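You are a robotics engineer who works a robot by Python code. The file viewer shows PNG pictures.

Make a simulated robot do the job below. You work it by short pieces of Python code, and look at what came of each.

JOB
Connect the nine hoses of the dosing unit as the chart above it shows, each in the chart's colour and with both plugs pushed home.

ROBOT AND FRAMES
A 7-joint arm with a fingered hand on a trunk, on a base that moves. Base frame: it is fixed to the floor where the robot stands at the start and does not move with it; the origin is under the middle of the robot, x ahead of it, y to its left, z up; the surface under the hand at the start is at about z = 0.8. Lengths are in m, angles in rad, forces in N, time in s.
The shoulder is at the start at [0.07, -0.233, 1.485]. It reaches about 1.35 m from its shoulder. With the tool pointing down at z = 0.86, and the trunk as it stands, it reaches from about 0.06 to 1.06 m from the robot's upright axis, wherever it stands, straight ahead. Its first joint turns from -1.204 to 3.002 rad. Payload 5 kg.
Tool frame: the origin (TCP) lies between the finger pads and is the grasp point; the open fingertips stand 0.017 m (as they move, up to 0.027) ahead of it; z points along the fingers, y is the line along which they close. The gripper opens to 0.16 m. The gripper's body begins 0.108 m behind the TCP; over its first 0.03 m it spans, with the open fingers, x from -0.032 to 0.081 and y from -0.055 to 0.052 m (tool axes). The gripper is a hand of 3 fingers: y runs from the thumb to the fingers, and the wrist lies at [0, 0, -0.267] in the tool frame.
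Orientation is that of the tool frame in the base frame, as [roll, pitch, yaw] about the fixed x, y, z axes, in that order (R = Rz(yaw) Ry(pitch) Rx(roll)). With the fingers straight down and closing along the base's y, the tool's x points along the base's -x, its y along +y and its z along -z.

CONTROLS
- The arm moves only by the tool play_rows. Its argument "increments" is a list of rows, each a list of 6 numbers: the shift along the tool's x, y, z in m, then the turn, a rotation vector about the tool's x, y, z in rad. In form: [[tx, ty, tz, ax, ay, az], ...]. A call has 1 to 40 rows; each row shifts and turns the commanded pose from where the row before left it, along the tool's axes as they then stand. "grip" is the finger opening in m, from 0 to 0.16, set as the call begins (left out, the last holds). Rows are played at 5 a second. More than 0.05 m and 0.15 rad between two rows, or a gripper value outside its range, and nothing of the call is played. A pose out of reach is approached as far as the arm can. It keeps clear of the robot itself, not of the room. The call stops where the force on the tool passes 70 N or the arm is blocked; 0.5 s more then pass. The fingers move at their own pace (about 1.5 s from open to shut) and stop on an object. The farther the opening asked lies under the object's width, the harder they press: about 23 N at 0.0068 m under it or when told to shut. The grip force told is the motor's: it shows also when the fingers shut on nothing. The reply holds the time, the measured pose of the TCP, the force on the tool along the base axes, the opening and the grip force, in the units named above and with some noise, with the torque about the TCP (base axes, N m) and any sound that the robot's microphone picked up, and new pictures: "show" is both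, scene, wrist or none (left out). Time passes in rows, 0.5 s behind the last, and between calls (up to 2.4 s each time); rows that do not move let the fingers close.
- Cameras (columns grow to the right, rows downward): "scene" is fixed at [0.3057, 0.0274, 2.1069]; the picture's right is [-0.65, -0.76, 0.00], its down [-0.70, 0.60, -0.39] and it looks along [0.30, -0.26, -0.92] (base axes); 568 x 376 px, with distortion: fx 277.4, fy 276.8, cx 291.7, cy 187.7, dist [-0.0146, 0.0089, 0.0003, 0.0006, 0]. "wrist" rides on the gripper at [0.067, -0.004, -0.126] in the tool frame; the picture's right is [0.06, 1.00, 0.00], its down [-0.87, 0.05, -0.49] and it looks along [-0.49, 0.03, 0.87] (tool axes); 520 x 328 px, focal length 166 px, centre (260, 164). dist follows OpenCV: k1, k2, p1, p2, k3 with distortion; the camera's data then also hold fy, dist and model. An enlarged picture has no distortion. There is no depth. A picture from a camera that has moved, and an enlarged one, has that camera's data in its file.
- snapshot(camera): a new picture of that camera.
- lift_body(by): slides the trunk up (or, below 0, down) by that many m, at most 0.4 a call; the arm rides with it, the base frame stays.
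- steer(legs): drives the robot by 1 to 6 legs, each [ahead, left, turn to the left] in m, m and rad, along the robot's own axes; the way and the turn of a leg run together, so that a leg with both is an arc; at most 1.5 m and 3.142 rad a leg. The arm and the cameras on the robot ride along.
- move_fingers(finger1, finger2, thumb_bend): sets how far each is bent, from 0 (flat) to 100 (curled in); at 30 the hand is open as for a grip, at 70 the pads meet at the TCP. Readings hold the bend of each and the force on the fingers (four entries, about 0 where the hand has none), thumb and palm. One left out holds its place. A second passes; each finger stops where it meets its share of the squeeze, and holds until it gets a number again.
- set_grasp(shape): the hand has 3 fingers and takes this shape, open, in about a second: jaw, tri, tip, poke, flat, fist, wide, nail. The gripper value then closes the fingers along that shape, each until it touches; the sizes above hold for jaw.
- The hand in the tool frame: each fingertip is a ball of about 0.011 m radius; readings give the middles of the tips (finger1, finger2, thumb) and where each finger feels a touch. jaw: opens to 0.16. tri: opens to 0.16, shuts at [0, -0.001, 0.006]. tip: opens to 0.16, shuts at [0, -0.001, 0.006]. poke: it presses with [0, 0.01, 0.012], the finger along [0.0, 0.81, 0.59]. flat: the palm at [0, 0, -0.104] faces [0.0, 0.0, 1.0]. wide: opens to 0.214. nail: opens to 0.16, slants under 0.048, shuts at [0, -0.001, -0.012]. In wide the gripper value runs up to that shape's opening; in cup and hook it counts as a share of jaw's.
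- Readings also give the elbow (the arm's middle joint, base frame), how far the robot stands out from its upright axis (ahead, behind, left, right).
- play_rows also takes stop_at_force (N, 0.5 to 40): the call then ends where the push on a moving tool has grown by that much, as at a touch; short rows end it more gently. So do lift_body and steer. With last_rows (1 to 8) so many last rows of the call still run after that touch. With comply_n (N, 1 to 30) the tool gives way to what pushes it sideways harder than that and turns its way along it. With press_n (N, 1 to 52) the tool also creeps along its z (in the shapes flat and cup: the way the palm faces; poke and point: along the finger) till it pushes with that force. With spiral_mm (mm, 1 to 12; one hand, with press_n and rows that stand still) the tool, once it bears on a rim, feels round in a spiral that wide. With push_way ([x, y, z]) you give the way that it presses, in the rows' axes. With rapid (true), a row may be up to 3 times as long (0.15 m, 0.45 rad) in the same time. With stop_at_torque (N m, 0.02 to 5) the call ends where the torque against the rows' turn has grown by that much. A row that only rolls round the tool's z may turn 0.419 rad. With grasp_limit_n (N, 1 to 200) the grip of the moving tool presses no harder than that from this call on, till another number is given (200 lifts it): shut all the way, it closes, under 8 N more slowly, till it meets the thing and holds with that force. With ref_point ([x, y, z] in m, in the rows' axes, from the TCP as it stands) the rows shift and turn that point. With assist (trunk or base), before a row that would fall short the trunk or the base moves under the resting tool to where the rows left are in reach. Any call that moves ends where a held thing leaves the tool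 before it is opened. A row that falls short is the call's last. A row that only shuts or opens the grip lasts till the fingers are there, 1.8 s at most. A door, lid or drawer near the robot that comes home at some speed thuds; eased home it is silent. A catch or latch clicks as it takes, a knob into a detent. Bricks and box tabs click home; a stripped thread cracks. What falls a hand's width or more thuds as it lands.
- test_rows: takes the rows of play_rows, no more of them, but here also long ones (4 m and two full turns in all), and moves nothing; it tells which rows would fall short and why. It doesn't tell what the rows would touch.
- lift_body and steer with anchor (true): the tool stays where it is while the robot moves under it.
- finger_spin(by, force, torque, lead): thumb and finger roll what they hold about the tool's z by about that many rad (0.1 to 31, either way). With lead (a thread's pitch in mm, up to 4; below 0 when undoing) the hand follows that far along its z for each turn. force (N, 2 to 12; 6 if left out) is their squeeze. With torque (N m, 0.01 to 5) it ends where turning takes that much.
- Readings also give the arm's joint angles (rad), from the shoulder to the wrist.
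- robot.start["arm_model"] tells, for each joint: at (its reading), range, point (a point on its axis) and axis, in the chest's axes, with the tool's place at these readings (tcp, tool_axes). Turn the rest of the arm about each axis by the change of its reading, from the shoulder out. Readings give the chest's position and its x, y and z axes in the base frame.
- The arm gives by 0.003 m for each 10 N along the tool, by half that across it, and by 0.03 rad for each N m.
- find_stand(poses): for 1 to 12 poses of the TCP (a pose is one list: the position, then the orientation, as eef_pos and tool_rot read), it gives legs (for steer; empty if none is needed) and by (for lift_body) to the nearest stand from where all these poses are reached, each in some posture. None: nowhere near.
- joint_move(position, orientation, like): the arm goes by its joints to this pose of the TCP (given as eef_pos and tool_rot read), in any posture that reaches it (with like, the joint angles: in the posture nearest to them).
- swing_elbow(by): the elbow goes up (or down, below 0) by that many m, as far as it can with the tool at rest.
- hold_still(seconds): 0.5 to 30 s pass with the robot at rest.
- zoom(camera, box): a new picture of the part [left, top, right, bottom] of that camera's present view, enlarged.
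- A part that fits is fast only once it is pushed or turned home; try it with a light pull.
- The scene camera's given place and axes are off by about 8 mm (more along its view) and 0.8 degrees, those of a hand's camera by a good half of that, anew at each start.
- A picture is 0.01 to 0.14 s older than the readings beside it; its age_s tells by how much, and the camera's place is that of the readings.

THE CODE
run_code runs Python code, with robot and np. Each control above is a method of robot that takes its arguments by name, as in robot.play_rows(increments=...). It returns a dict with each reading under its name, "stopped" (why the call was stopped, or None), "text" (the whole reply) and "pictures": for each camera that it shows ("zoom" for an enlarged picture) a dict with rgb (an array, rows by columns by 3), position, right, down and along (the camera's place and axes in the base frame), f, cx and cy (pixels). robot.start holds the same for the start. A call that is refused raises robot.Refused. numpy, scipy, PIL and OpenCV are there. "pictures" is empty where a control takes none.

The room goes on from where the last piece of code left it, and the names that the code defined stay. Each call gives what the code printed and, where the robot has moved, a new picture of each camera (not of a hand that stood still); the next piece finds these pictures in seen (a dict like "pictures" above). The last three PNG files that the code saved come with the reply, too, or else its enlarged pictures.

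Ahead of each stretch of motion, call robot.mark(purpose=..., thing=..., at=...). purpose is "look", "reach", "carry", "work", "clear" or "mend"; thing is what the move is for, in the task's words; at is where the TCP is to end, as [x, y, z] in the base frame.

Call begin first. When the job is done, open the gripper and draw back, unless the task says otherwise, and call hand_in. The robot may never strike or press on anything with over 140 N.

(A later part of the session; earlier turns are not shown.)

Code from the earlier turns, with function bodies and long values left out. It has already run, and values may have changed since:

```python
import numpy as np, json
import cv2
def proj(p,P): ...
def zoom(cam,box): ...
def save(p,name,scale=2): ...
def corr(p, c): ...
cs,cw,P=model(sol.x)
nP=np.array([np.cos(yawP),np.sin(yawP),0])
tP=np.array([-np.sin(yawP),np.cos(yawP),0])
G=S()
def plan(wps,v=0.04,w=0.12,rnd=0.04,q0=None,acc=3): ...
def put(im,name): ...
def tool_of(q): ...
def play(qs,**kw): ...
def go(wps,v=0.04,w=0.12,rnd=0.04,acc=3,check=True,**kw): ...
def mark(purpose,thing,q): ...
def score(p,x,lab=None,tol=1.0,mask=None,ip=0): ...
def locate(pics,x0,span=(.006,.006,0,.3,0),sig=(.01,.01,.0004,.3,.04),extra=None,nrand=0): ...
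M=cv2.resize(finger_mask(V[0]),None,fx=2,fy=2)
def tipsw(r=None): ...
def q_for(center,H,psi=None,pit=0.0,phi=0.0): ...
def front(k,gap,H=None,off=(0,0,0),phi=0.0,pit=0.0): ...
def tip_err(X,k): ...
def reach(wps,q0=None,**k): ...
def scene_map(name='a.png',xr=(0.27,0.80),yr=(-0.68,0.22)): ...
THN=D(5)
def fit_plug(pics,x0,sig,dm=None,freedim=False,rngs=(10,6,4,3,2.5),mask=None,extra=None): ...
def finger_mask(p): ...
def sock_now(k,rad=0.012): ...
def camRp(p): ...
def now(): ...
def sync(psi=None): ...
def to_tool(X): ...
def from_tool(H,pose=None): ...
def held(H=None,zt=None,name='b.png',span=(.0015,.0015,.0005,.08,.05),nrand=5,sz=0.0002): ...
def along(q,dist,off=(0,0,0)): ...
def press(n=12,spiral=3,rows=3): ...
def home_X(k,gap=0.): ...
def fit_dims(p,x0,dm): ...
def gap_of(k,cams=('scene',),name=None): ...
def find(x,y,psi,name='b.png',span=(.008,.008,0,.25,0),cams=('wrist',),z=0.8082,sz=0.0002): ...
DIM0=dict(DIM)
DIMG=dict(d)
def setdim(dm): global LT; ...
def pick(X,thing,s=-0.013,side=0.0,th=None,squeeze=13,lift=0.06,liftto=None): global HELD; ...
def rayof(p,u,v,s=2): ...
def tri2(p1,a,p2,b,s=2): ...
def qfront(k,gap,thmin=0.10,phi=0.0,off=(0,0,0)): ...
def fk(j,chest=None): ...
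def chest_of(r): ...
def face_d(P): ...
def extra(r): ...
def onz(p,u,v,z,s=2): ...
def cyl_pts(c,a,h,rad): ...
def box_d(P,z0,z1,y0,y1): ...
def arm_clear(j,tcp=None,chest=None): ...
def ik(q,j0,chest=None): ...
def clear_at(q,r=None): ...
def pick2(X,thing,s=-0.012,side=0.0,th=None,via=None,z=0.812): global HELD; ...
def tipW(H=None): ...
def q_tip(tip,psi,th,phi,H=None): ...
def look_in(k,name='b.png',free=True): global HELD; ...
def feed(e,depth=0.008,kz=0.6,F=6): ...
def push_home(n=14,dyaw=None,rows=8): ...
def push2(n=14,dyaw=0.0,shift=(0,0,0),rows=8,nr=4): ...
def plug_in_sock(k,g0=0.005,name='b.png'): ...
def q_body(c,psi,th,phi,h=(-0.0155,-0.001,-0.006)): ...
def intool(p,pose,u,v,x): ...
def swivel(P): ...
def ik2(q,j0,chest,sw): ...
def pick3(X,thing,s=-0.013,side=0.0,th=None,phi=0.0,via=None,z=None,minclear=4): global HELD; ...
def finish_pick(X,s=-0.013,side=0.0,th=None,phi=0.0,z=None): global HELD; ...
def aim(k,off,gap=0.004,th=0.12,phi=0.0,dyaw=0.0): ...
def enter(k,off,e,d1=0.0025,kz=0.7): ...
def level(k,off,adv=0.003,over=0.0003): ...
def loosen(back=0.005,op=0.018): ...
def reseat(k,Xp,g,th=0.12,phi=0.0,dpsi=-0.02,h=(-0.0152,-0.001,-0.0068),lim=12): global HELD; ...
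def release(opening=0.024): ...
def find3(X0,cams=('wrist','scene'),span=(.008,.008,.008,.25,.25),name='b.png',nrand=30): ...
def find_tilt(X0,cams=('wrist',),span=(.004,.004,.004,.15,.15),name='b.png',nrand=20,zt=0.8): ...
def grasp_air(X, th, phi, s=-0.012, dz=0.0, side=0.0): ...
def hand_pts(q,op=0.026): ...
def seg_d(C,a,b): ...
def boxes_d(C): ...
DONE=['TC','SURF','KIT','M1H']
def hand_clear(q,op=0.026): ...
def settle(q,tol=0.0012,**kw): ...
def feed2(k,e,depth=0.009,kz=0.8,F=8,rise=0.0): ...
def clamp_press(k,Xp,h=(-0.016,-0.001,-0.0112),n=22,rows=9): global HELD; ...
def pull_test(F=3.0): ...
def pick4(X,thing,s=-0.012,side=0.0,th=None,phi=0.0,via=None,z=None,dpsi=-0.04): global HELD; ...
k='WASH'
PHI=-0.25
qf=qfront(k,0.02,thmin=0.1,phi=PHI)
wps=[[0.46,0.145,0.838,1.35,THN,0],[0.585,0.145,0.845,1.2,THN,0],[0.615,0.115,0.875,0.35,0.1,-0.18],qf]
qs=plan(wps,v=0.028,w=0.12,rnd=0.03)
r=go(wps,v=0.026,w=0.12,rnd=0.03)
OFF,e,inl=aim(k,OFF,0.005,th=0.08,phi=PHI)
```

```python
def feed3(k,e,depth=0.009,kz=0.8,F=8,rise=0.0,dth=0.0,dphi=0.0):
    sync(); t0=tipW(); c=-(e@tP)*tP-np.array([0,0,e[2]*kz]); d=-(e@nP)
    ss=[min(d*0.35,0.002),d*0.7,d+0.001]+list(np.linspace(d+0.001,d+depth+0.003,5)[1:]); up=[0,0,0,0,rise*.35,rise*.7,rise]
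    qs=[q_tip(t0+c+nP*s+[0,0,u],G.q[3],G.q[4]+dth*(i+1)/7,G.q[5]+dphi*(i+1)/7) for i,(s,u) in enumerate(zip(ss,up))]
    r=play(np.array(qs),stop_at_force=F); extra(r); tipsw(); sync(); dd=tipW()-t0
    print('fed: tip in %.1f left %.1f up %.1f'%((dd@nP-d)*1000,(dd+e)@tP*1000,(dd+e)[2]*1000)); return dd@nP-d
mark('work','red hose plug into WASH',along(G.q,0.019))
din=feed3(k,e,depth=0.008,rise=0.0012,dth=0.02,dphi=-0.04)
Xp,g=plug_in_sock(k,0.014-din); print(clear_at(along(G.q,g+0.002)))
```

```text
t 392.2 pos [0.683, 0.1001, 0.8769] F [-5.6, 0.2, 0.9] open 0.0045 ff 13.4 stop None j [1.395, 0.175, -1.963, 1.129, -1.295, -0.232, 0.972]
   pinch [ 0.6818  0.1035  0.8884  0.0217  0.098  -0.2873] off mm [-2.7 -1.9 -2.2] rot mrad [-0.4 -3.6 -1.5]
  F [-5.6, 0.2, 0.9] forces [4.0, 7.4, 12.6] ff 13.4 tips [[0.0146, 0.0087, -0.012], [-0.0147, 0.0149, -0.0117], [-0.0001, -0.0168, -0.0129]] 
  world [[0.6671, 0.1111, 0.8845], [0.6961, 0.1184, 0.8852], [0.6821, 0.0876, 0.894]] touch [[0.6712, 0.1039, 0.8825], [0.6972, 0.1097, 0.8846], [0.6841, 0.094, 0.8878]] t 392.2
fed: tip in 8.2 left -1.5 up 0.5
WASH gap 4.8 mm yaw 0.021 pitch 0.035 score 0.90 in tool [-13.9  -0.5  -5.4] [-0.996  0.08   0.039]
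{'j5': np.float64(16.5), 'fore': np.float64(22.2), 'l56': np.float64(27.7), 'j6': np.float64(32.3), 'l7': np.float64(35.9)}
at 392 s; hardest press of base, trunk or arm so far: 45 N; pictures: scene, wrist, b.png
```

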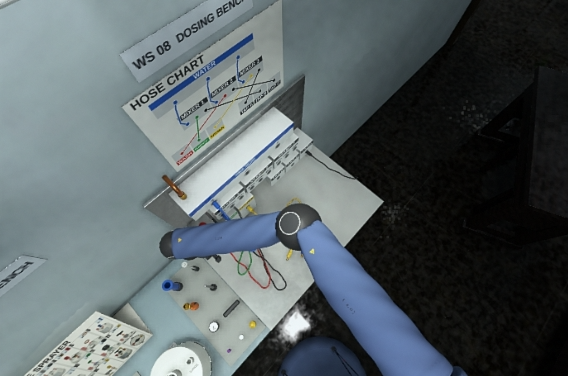

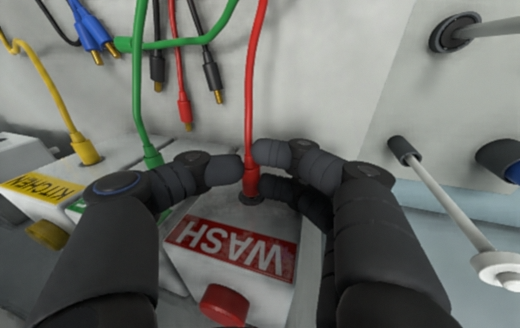

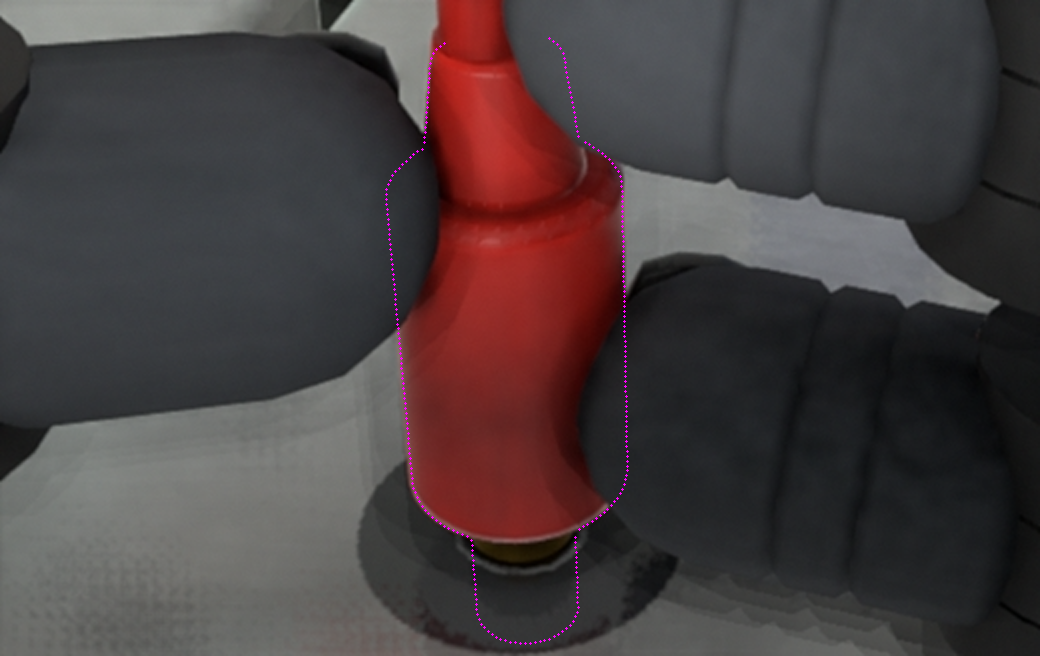

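```python
r=robot.play_rows(increments=[[0]*6]*2,grip=0.0,grasp_limit_n=20); G.last=r; tipsw()
r=push2(21,dyaw=0.03,shift=[0,0,0.001]+tP*0.0005,rows=9); snap='snap' in r['text']
Xp,g=plug_in_sock(k,0.001)
```

```text
F [-7.3, 1.2, 0.0] forces [6.2, 9.5, 17.8] ff 19.8 tips [[0.0153, 0.0084, -0.0108], [-0.0147, 0.0149, -0.0117], [-0.0001, -0.0168, -0.0129]] 
  world [[0.6665, 0.1104, 0.8833], [0.6961, 0.1184, 0.8851], [0.6821, 0.0876, 0.8939]] touch [[0.6705, 0.1034, 0.8824], [0.698, 0.1106, 0.8854], [0.6825, 0.0943, 0.889]] t 392.9
press went in 6.9 left 0.1 up 1.3 | stop: None [-16.8, -1.61, 1.07] [0.03, -0.16, 0.33] [ 0.689  0.104  0.891  0.058  0.097 -0.286]
   >> ['heard: snap']
  F [-20.4, -2.2, 1.1] forces [3.2, 13.5, 9.9] ff 5.0 tips [[0.0148, 0.0088, -0.011], [-0.0154, 0.0135, -0.0104], [0.0, -0.018, -0.0131]] 
  world [[0.6727, 0.1121, 0.8842], [0.7025, 0.119, 0.885], [0.6886, 0.0883, 0.8951]] touch [[0.6774, 0.1045, 0.8836], [0.7095, 0.148, 0.8861], [0.6891, 0.0958, 0.8892]] t 394.9
WASH gap 0.2 mm yaw 0.027 pitch 0.054 score 0.84 in tool [-11.5  -1.3  -4.1] [-0.999  0.047  0.026]
at 395 s; hardest press of base, trunk or arm so far: 45 N; pictures: scene, wrist, b.png
```

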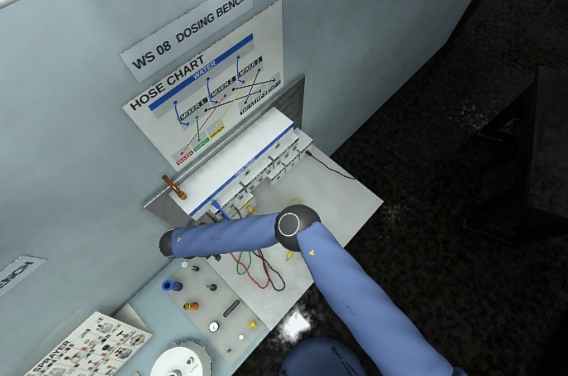

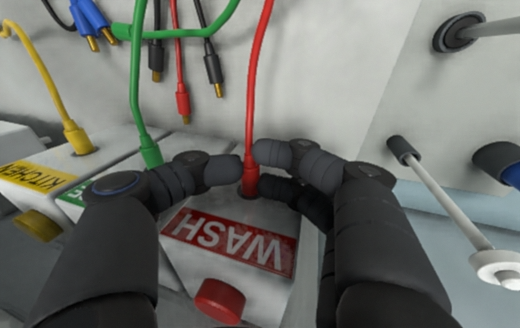

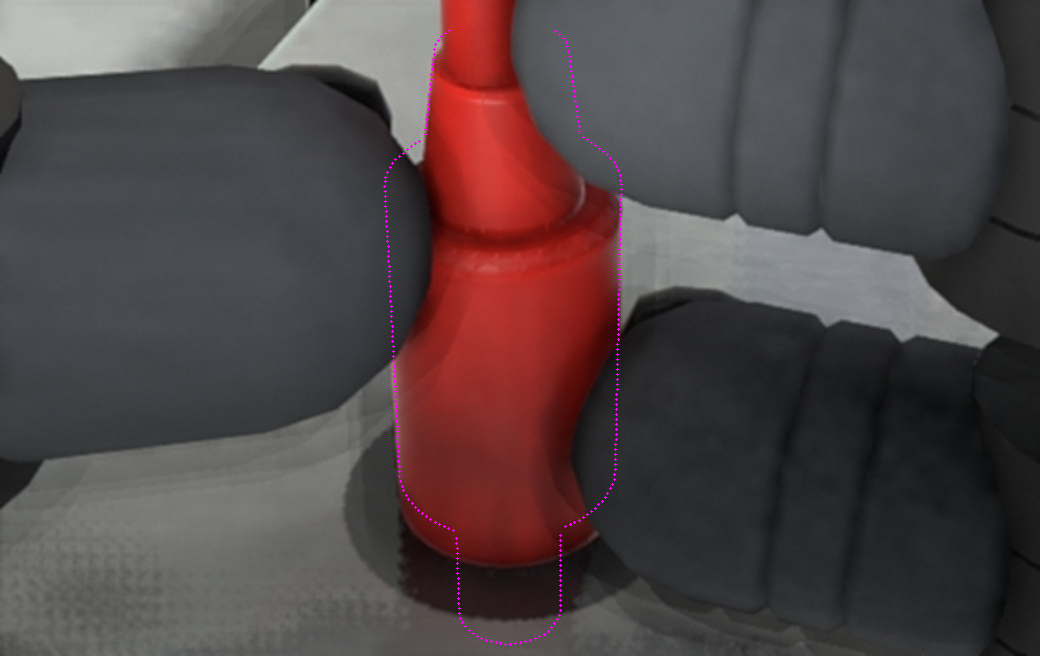

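```python
pull_test(); DONE.append(k)
mark('clear','red hose plug',[0.55,0.12,0.95,0,THN,0])
release(0.024); q0=G.q.copy()
wps=[along(q0,-0.014,off=[0,0.007,0.028]),[0.63,0.115,0.945,0.1,THN,-0.15],[0.50,0.115,0.96,0.0,THN,-0.05],[0.44,0.0,0.98,-0.3,THN,0],[0.47,-0.09,0.98,-0.5,THN,0]]
print([min(hand_clear(a,0.024).values()) for a in plan(wps,v=0.035,rnd=0.04)])
r=go(wps,v=0.035,rnd=0.04); extra(r); G.last=robot.play_rows(increments=[[0]*6])
scene_map('a.png')
save(robot.snapshot(camera='wrist')['pictures']['wrist'],'c.png')
gap_of('WASH',name='b.png'); gap_of('KIT'); gap_of('M1H'); gap_of('W1'); gap_of('TC');
```

```text
pull: hand moved 1.8 mm, pull 2.8 N [ 2.69  1.4  -1.16]
[5.5, 17.4, 41.1, 49.9, 51.7, 56.3, 72.1, 100.4, 129.7, 160.3, 165.1, 167.1, 167.2, 164.7, 162.7]
t 401.0 pos [0.4717, -0.0922, 0.9659] F [-0.1, -0.1, 0.2] open 0.0238 ff 0.1 stop None j [1.473, 0.836, -1.894, 1.943, -1.222, -0.3, 1.569]
   pinch [ 0.4707 -0.0917  0.9778 -0.4943  0.095   0.0036] off mm [ 0.8 -1.7 -2.1] rot mrad [-0.5 -8.5  5.7]
WASH gap 0.7 mm yaw 0.015 pitch 0.004 score 0.89
KIT gap 0.2 mm yaw 0.007 pitch -0.001 score 0.97
M1H gap 4.6 mm yaw 0.036 pitch -0.000 score 0.69
W1 gap 0.7 mm yaw -0.029 pitch 0.006 score 0.93
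TC gap 1.4 mm yaw 0.015 pitch -0.006 score 0.97
at 401 s; hardest press of base, trunk or arm so far: 45 N; pictures: scene, wrist, a.png, c.png, b.png
```

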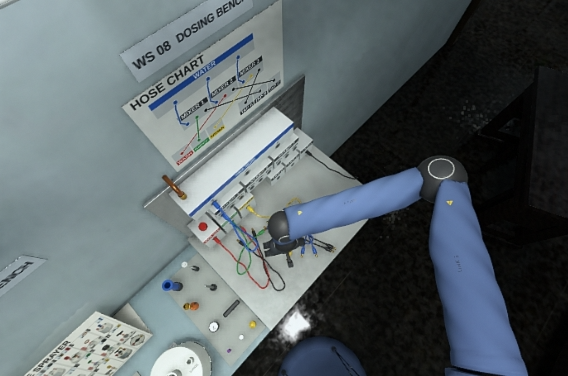

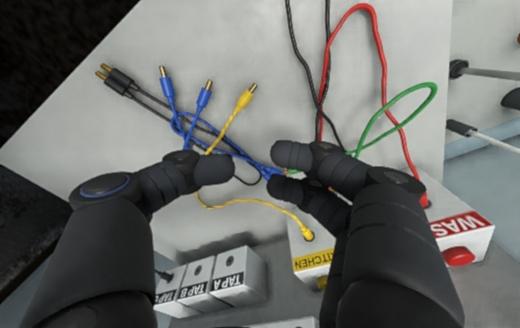

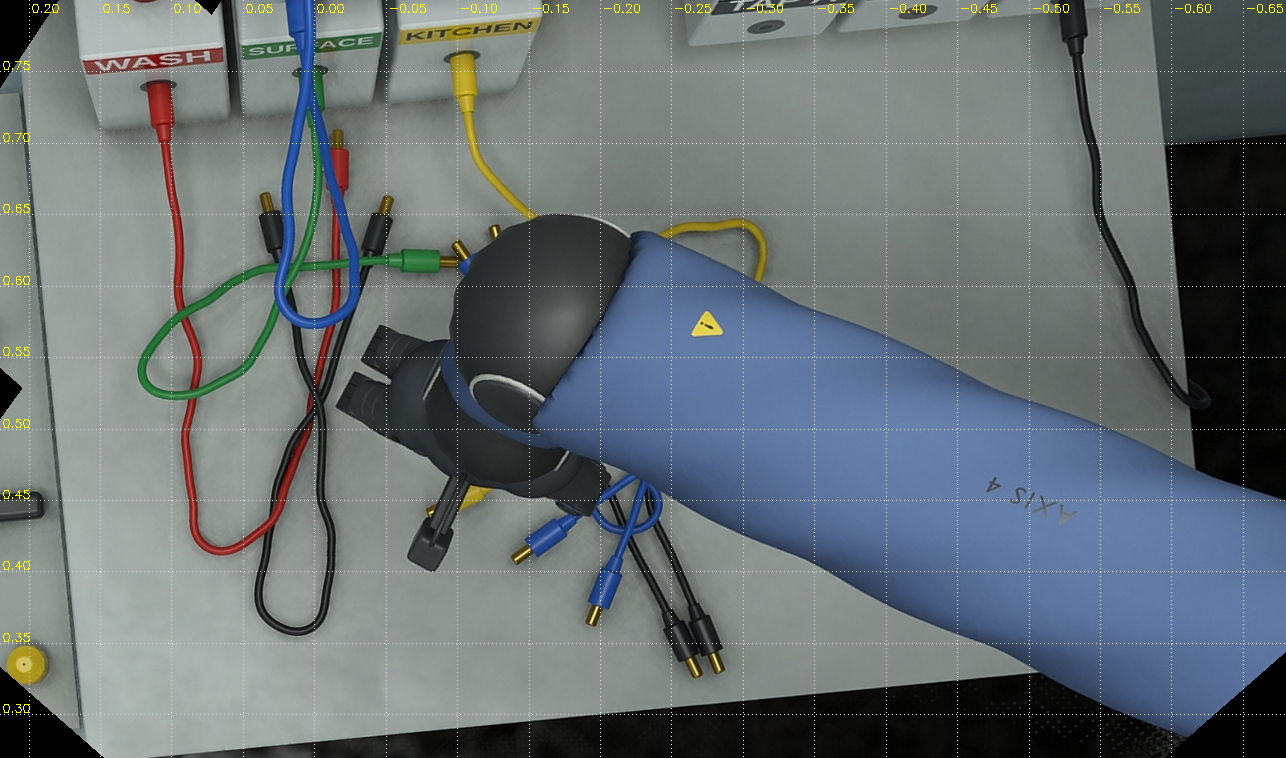

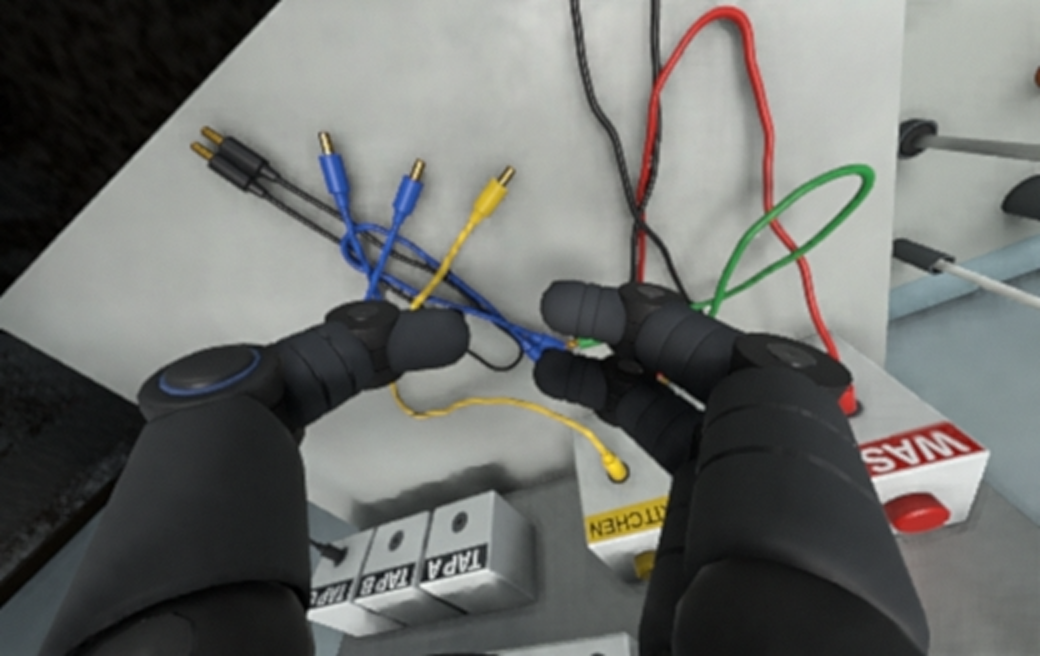

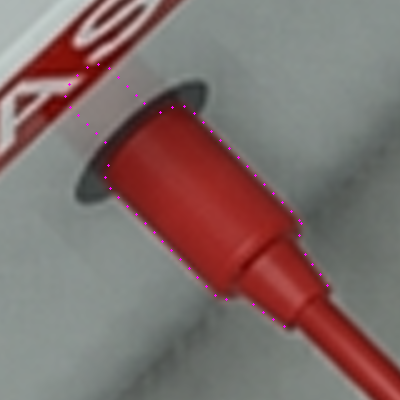

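```python
sync()
qh=np.array([0.617,-0.085,0.852,-1.57,THN,0])
wps=[[0.55,-0.17,0.92,-1.2,THN,0],[0.61,-0.15,0.858,-1.55,THN,0],qh]
print([(min(hand_clear(a,0.024).values()),float(min(clear_at(a).values()))) for a in plan(wps,v=0.035,rnd=0.04)])
mark('reach','green hose, second plug',[0.617,-0.062,0.813,-1.57,THN,0])
r=go(wps,v=0.035,rnd=0.04); extra(r); G.last=robot.play_rows(increments=[[0]*6])
save(robot.snapshot(camera='wrist')['pictures']['wrist'],'c.png')
z=corr(zoom('wrist',[180,60,380,186]),cw); save(z,'a.png')
setdim(DIMG)
X,s=find(0.617,-0.074,-1.57,span=(.006,.006,.002,.2,.1),z=0.809,sz=0.001)
```

```text
[(159.4, 207.6), (152.1, 197.2), (145.2, 181.7), (138.3, 166.3), (128.8, 151.0), (118.0, 135.2), (103.7, 117.5), (81.0, 97.6), (54.3, 75.2), (25.3, 52.9), (2.0, 37.5), (2.2, 31.9), (-0.9, 29.1)]
t 404.4 pos [0.6175, -0.0842, 0.8388] F [-3.5, -5.7, 1.8] open 0.0229 ff 0.0 stop None j [1.295, 0.581, -1.806, 1.337, -1.197, -0.201, 2.342]
   pinch [ 0.6175 -0.0832  0.8508 -1.5857  0.081  -0.0016] off mm [ 0.5  1.8 -1.2] rot mrad [  6.3   1.5 -15.7]
plug [ 0.6183 -0.0709  0.81   -1.5933 -0.0503] score 0.97
at 405 s; hardest press of base, trunk or arm so far: 45 N; pictures: scene, wrist, c.png, a.png, b.png
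```

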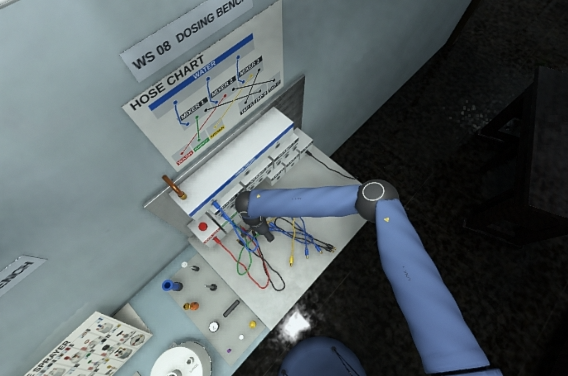

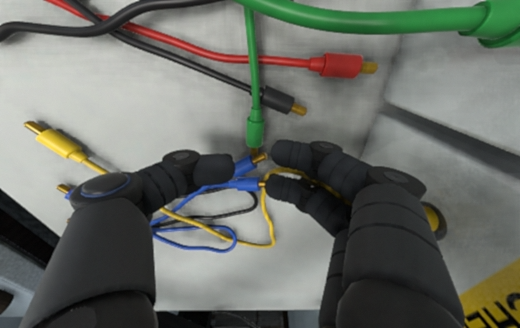

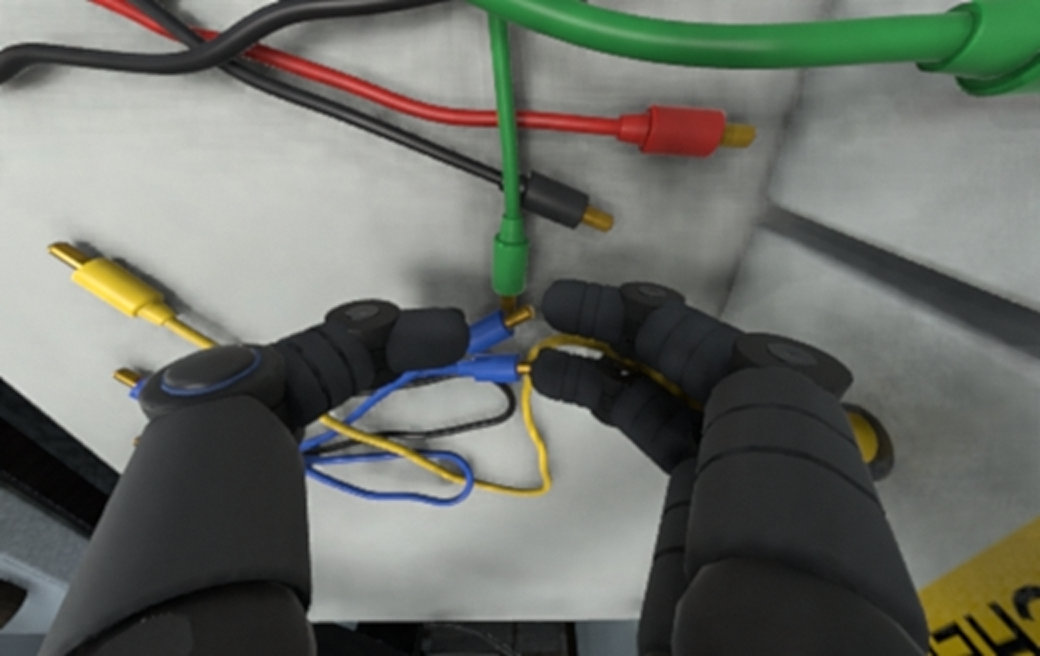

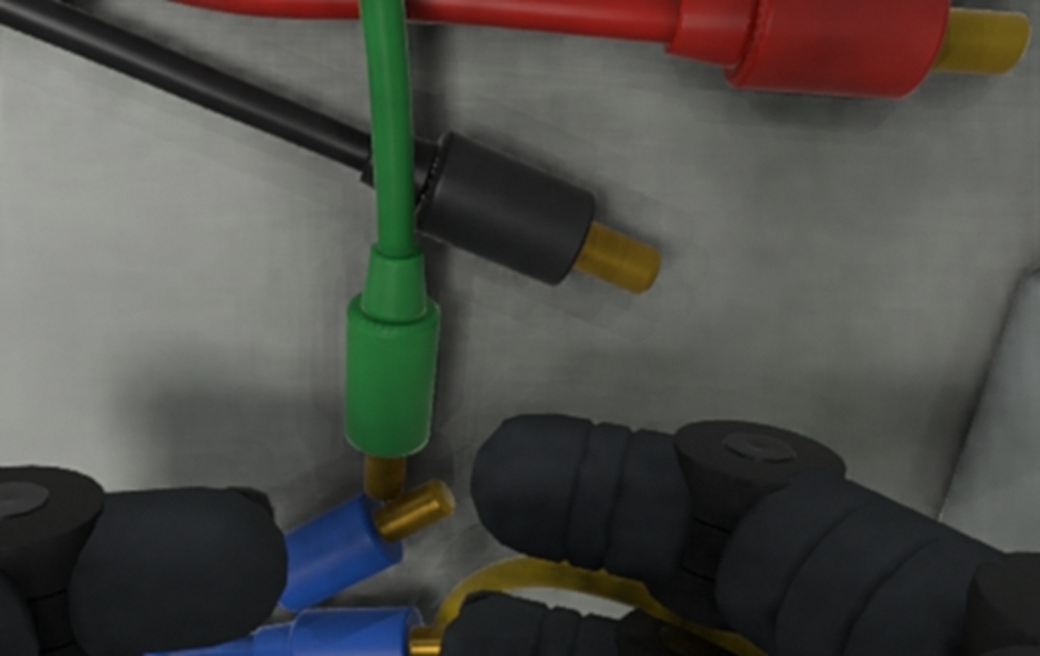

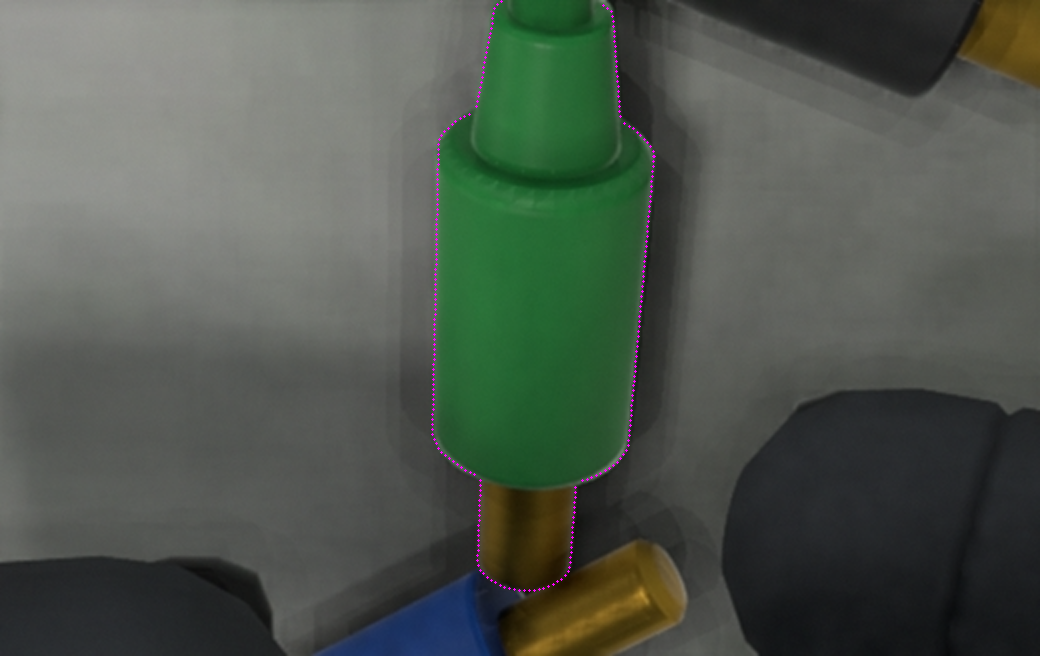

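```python
tipsw(); sync()
mark('mend','green hose, second plug',G.q+[-0.008,0,0,0,0,0])
r=go([G.q+[-0.008,0.0,0,0,0,0]],v=0.004,acc=1,check=False); tipsw()
scene_map('a.png')
save(robot.snapshot(camera='wrist')['pictures']['wrist'],'c.png')
```

```text
F [-2.7, -4.4, 1.2] forces [0.1, 0.0, 0.0] ff 0.0 tips [[0.015, 0.023, -0.0113], [-0.0147, 0.0203, -0.0116], [-0.0002, -0.0238, -0.0136]] 
  world [[0.6408, -0.07, 0.8489], [0.6376, -0.0995, 0.8517], [0.5937, -0.0842, 0.8525]] touch [] t 405.1
t 406.2 pos [0.6108, -0.0857, 0.839] F [2.3, -4.1, 1.9] open 0.0258 ff 0.2 stop None j [1.293, 0.59, -1.805, 1.354, -1.203, -0.208, 2.354]
   pinch [ 0.6108 -0.0847  0.851  -1.5878  0.083  -0.0026] off mm [ 1.  -1.8 -2.6] rot mrad [1.  5.2 0.5]
  F [2.3, -4.1, 1.9] forces [0.0, 0.0, 0.0] ff 0.2 tips [[0.015, 0.023, -0.0113], [-0.0148, 0.0258, -0.0104], [-0.0002, -0.0238, -0.0136]] 
  world [[0.6341, -0.0702, 0.849], [0.6364, -0.1, 0.8505], [0.5871, -0.0844, 0.8526]] touch [] t 406.2
at 407 s; hardest press of base, trunk or arm so far: 45 N; pictures: scene, wrist, a.png, c.png
```

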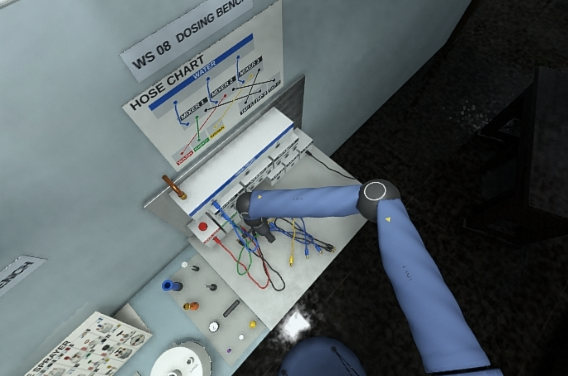

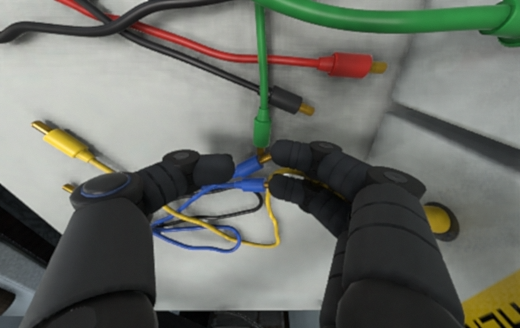

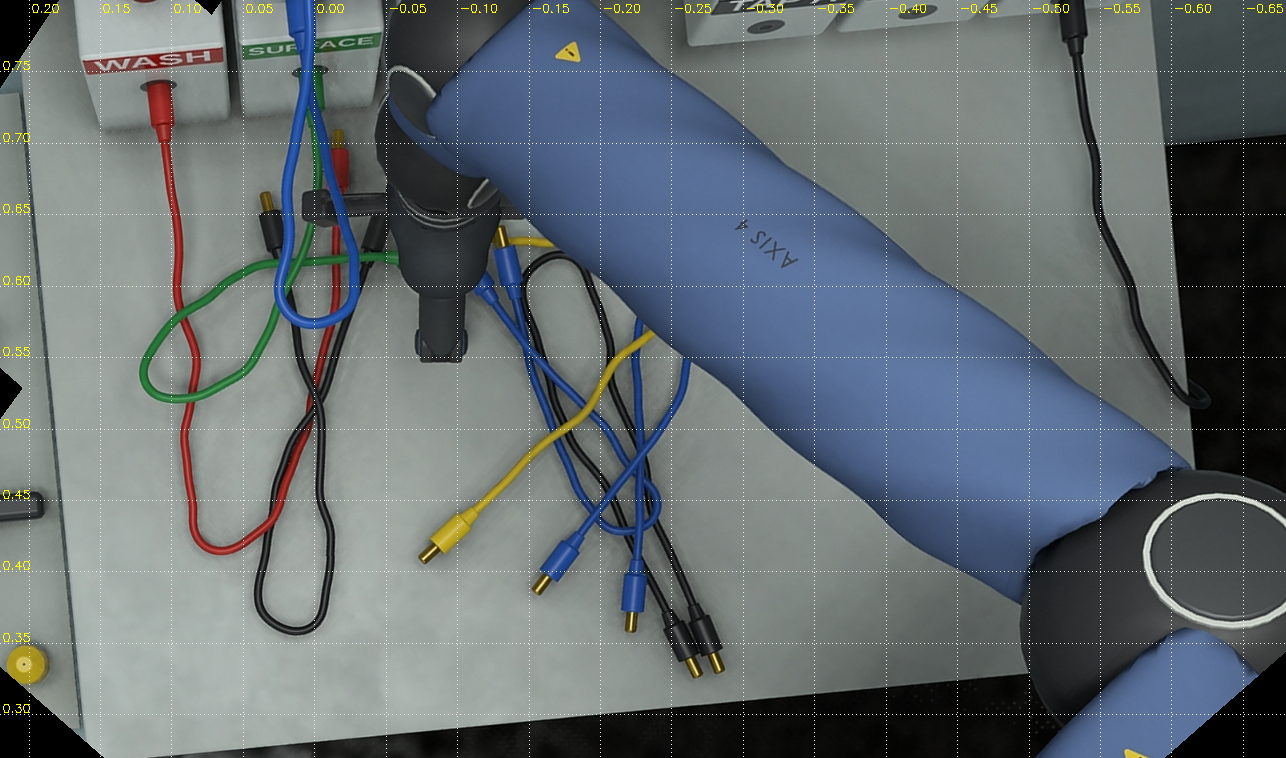

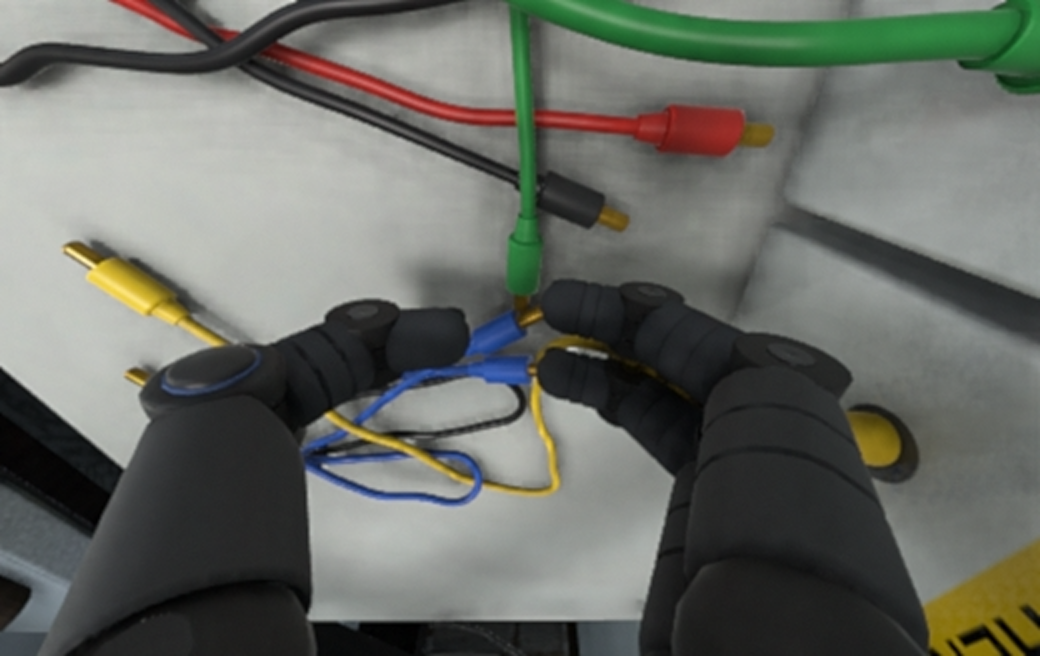

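```python
z=zoom('wrist',[250,140,470,279]); save(z,'a.png')
r=robot.hold_still(seconds=0.5); G.last=r; print(r['mean force'],r['moment'],r['finger forces'],r['bend'],r['touch'])
F=np.array(r['mean force']); M=np.array(r['moment']); print('line of action',np.array(r['eef_pos'])+np.cross(F,M)/(F@F),F/np.linalg.norm(F))
```

```text
Traceback (most recent call last):
  File "code154", line 2, in <module>
    r=robot.hold_still(seconds=0.5); G.last=r; print(r['mean force'],r['moment'],r['finger forces'],r['bend'],r['touch'])
                                                                                                              ~^^^^^^^^^
KeyError: 'touch'
at 407 s; hardest press of base, trunk or arm so far: 45 N; pictures: scene, wrist, a.png
```

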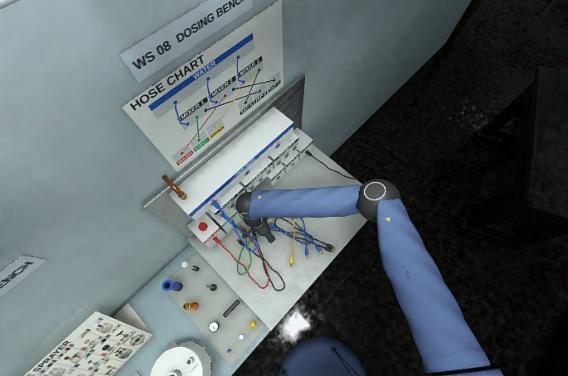

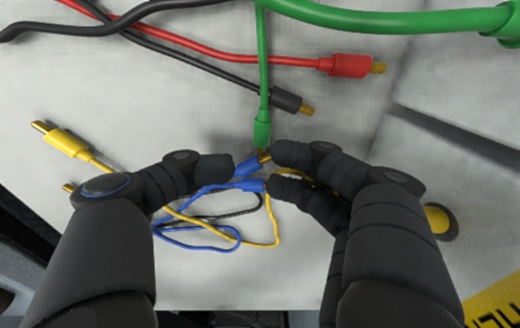

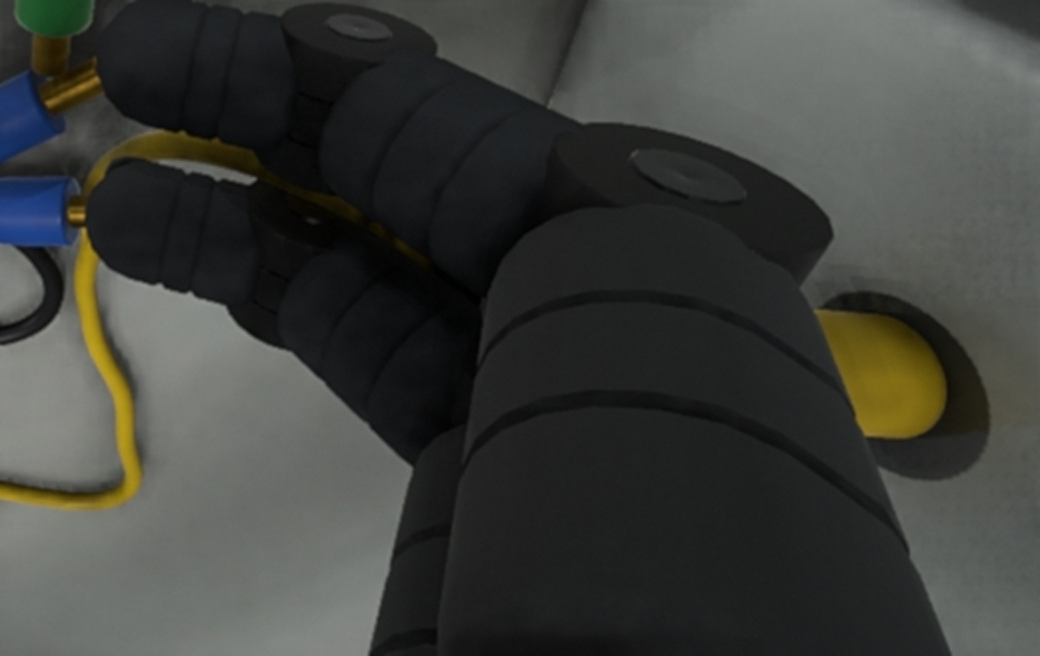

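```python
sync()
r=go([G.q+[-0.002,-0.006,0.008,0,0,0.03],G.q+[-0.006,-0.008,0.028,0,0,0.08]],v=0.006,acc=1,rnd=0.004,check=False); tipsw()
r=robot.hold_still(seconds=0.5); G.last=r; print(r['mean force'],r['moment'])
save(robot.snapshot(camera='wrist')['pictures']['wrist'],'c.png')
```

```text
t 409.2 pos [0.6059, -0.094, 0.8653] F [-0.6, -0.9, 0.7] open 0.0242 ff 0.0 stop None j [1.316, 0.651, -1.806, 1.478, -1.178, -0.29, 2.391]
   pinch [ 0.605  -0.0929  0.8772 -1.5734  0.0913  0.0783] off mm [-0.8 -2.8 -2.6] rot mrad [-8.   2.4 12.3]
  F [-0.6, -0.9, 0.7] forces [0.1, 0.0, 0.1] ff 0.0 tips [[0.015, 0.023, -0.0113], [-0.0141, 0.0219, -0.0121], [-0.0002, -0.0238, -0.0136]] 
  world [[0.6281, -0.0781, 0.877], [0.6267, -0.107, 0.8803], [0.5811, -0.0929, 0.877]] touch [] t 409.2
[-0.39, -0.22, -0.1] [0.03, -0.02, -0.04]
at 410 s; hardest press of base, trunk or arm so far: 45 N; pictures: scene, wrist, c.png
```

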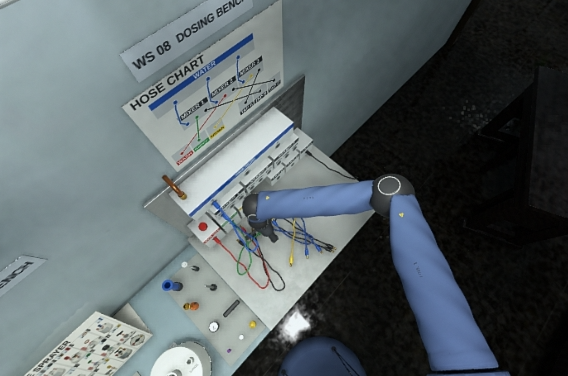

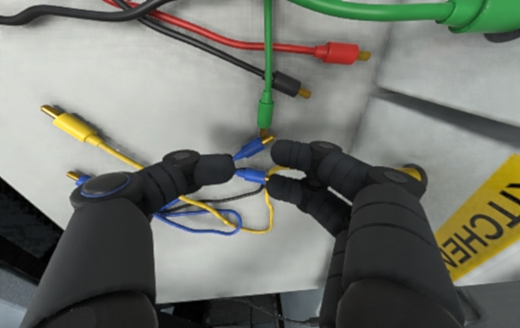

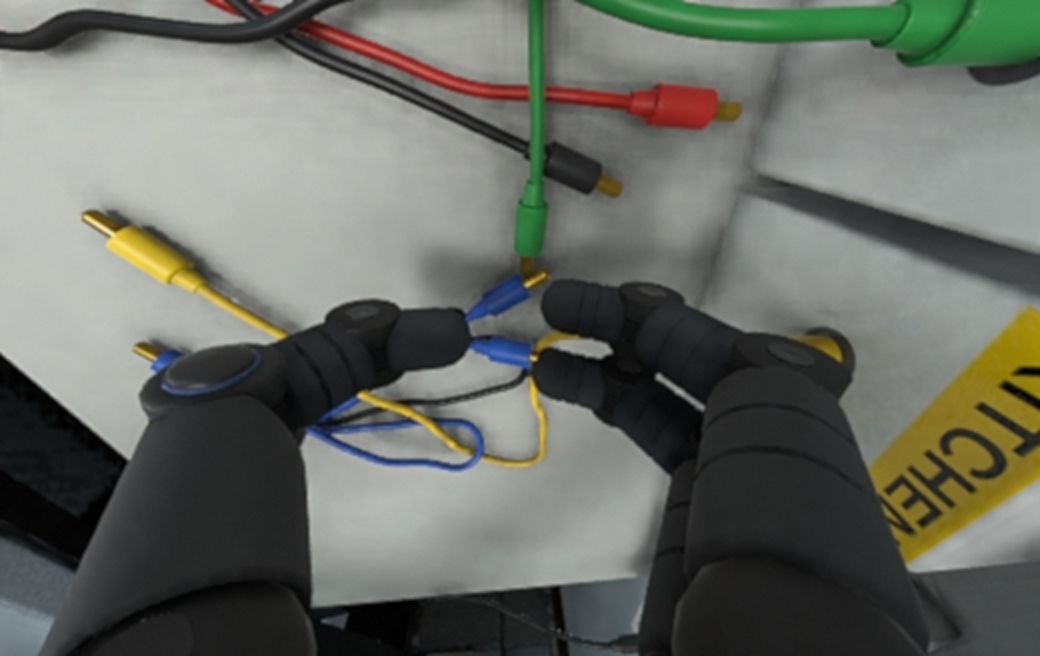

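```python
pw=corr(robot.snapshot(camera='wrist')['pictures']['wrist'],cw)
zs=corr(zoom('scene',[235,235,305,300]),cs); save(zs,'a.png')
def ray_track(p,u,v,zs,z0=0.803,z1=0.9):
    o,d=rayof(p,u,v); return [o+d*(z-o[2])/d[2] for z in np.arange(z0,z1,0.01)]
im=cv2.resize(zs['rgb'],None,fx=2,fy=2,interpolation=cv2.INTER_CUBIC)
for (u,v) in [(5,42),(100,21),(210,33),(300,12)]:
    for i,P in enumerate(ray_track(pw,u,v,zs)):
        m=proj(zs,P); cv2.circle(im,(int(m[0]*2),int(m[1]*2)),3,(255,0,255) if i%2==0 else (0,255,255),-1)
    print([P.round(3).tolist() for P in ray_track(pw,u,v,zs)[::2]])
put(im,'a.png')
```

```text
[[0.414, -0.01, 0.803], [0.435, -0.01, 0.823], [0.455, -0.011, 0.843], [0.476, -0.012, 0.863], [0.497, -0.013, 0.883]]
[[0.451, -0.001, 0.803], [0.468, -0.003, 0.823], [0.484, -0.005, 0.843], [0.501, -0.006, 0.863], [0.518, -0.008, 0.883]]
[[0.489, -0.002, 0.803], [0.501, -0.004, 0.823], [0.514, -0.005, 0.843], [0.526, -0.007, 0.863], [0.538, -0.008, 0.883]]
[[0.524, 0.006, 0.803], [0.533, 0.004, 0.823], [0.541, 0.001, 0.843], [0.549, -0.001, 0.863], [0.558, -0.004, 0.883]]
at 410 s; hardest press of base, trunk or arm so far: 45 N; pictures: a.png
```

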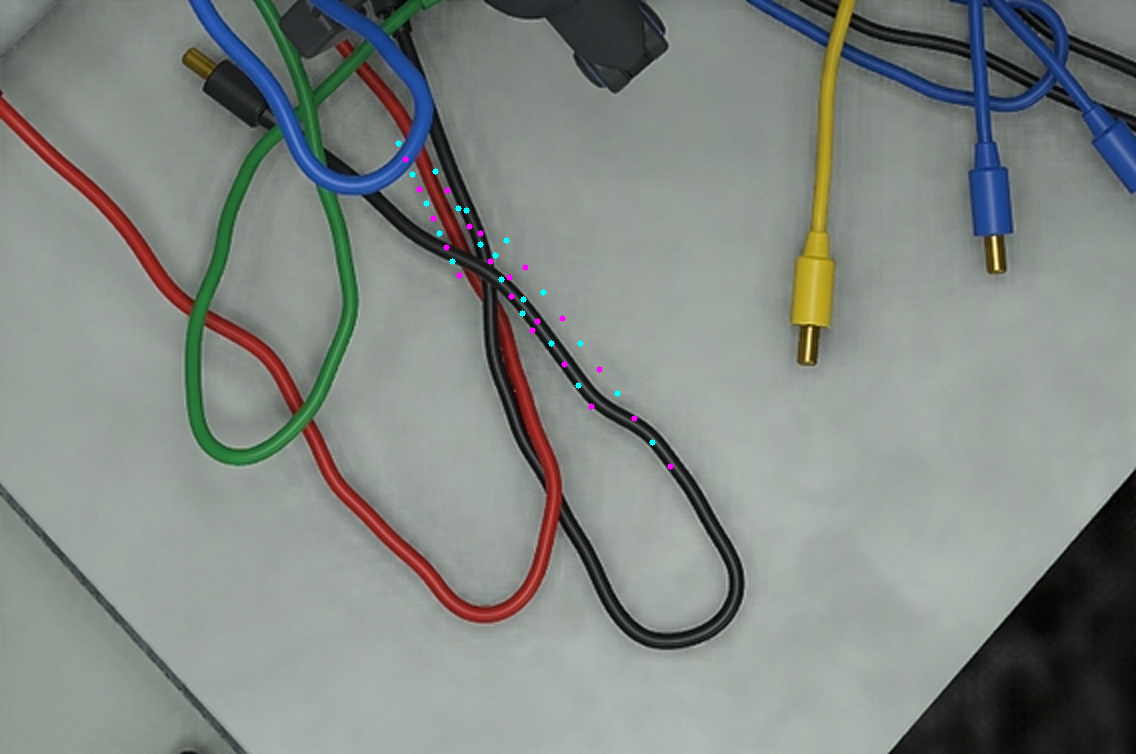

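```python
def go_safe(wps,op=0.024,margin=3.0,**kw):
    qs=plan(wps,**{k:v for k,v in kw.items() if k in('v','w','rnd','acc')})
    hc=[]
    for a in qs:
        c=hand_clear(a,op); c.pop('table'); c.update(clear_at(a)); hc.append(min(c.items(),key=lambda t:t[1]))
    m=min(hc,key=lambda t:t[1]); print('least room',m[0],float(m[1]),'at row',hc.index(m),'of',len(qs))
    if m[1]<margin: raise RuntimeError('NOT PLAYED: too close')
    r=go(wps,**kw); extra(r); return r
sync(); setdim(DIM0)
qh=np.array([0.465,-0.006,0.868,0.05,THN,0])
mark('reach','black hose',[0.47,-0.004,0.825,0.05,THN,0])
r=go_safe([[0.55,-0.115,0.885,-1.2,THN,0],[0.47,-0.075,0.885,-0.4,THN,0],qh],v=0.03,grip=0.016); G.last=robot.play_rows(increments=[[0]*6])
zw=corr(zoom('wrist',[170,20,350,180]),cw); save(zw,'a.png')
save(robot.snapshot(camera='wrist')['pictures']['wrist'],'c.png')
```

```text
least room plug KIT 33.5 at row 0 of 16
t 413.3 pos [0.4667, -0.0084, 0.8568] F [-0.8, -0.1, -0.8] open 0.0152 ff 0.1 stop None j [1.395, 0.67, -2.021, 1.836, -1.012, -0.356, 1.056]
   pinch [ 0.4656 -0.0085  0.8688  0.0496  0.089   0.0006] off mm [ 0.7 -2.5  0.8] rot mrad [ 0.7 -1.7 -0.4]
at 414 s; hardest press of base, trunk or arm so far: 45 N; pictures: scene, wrist, a.png, c.png
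```

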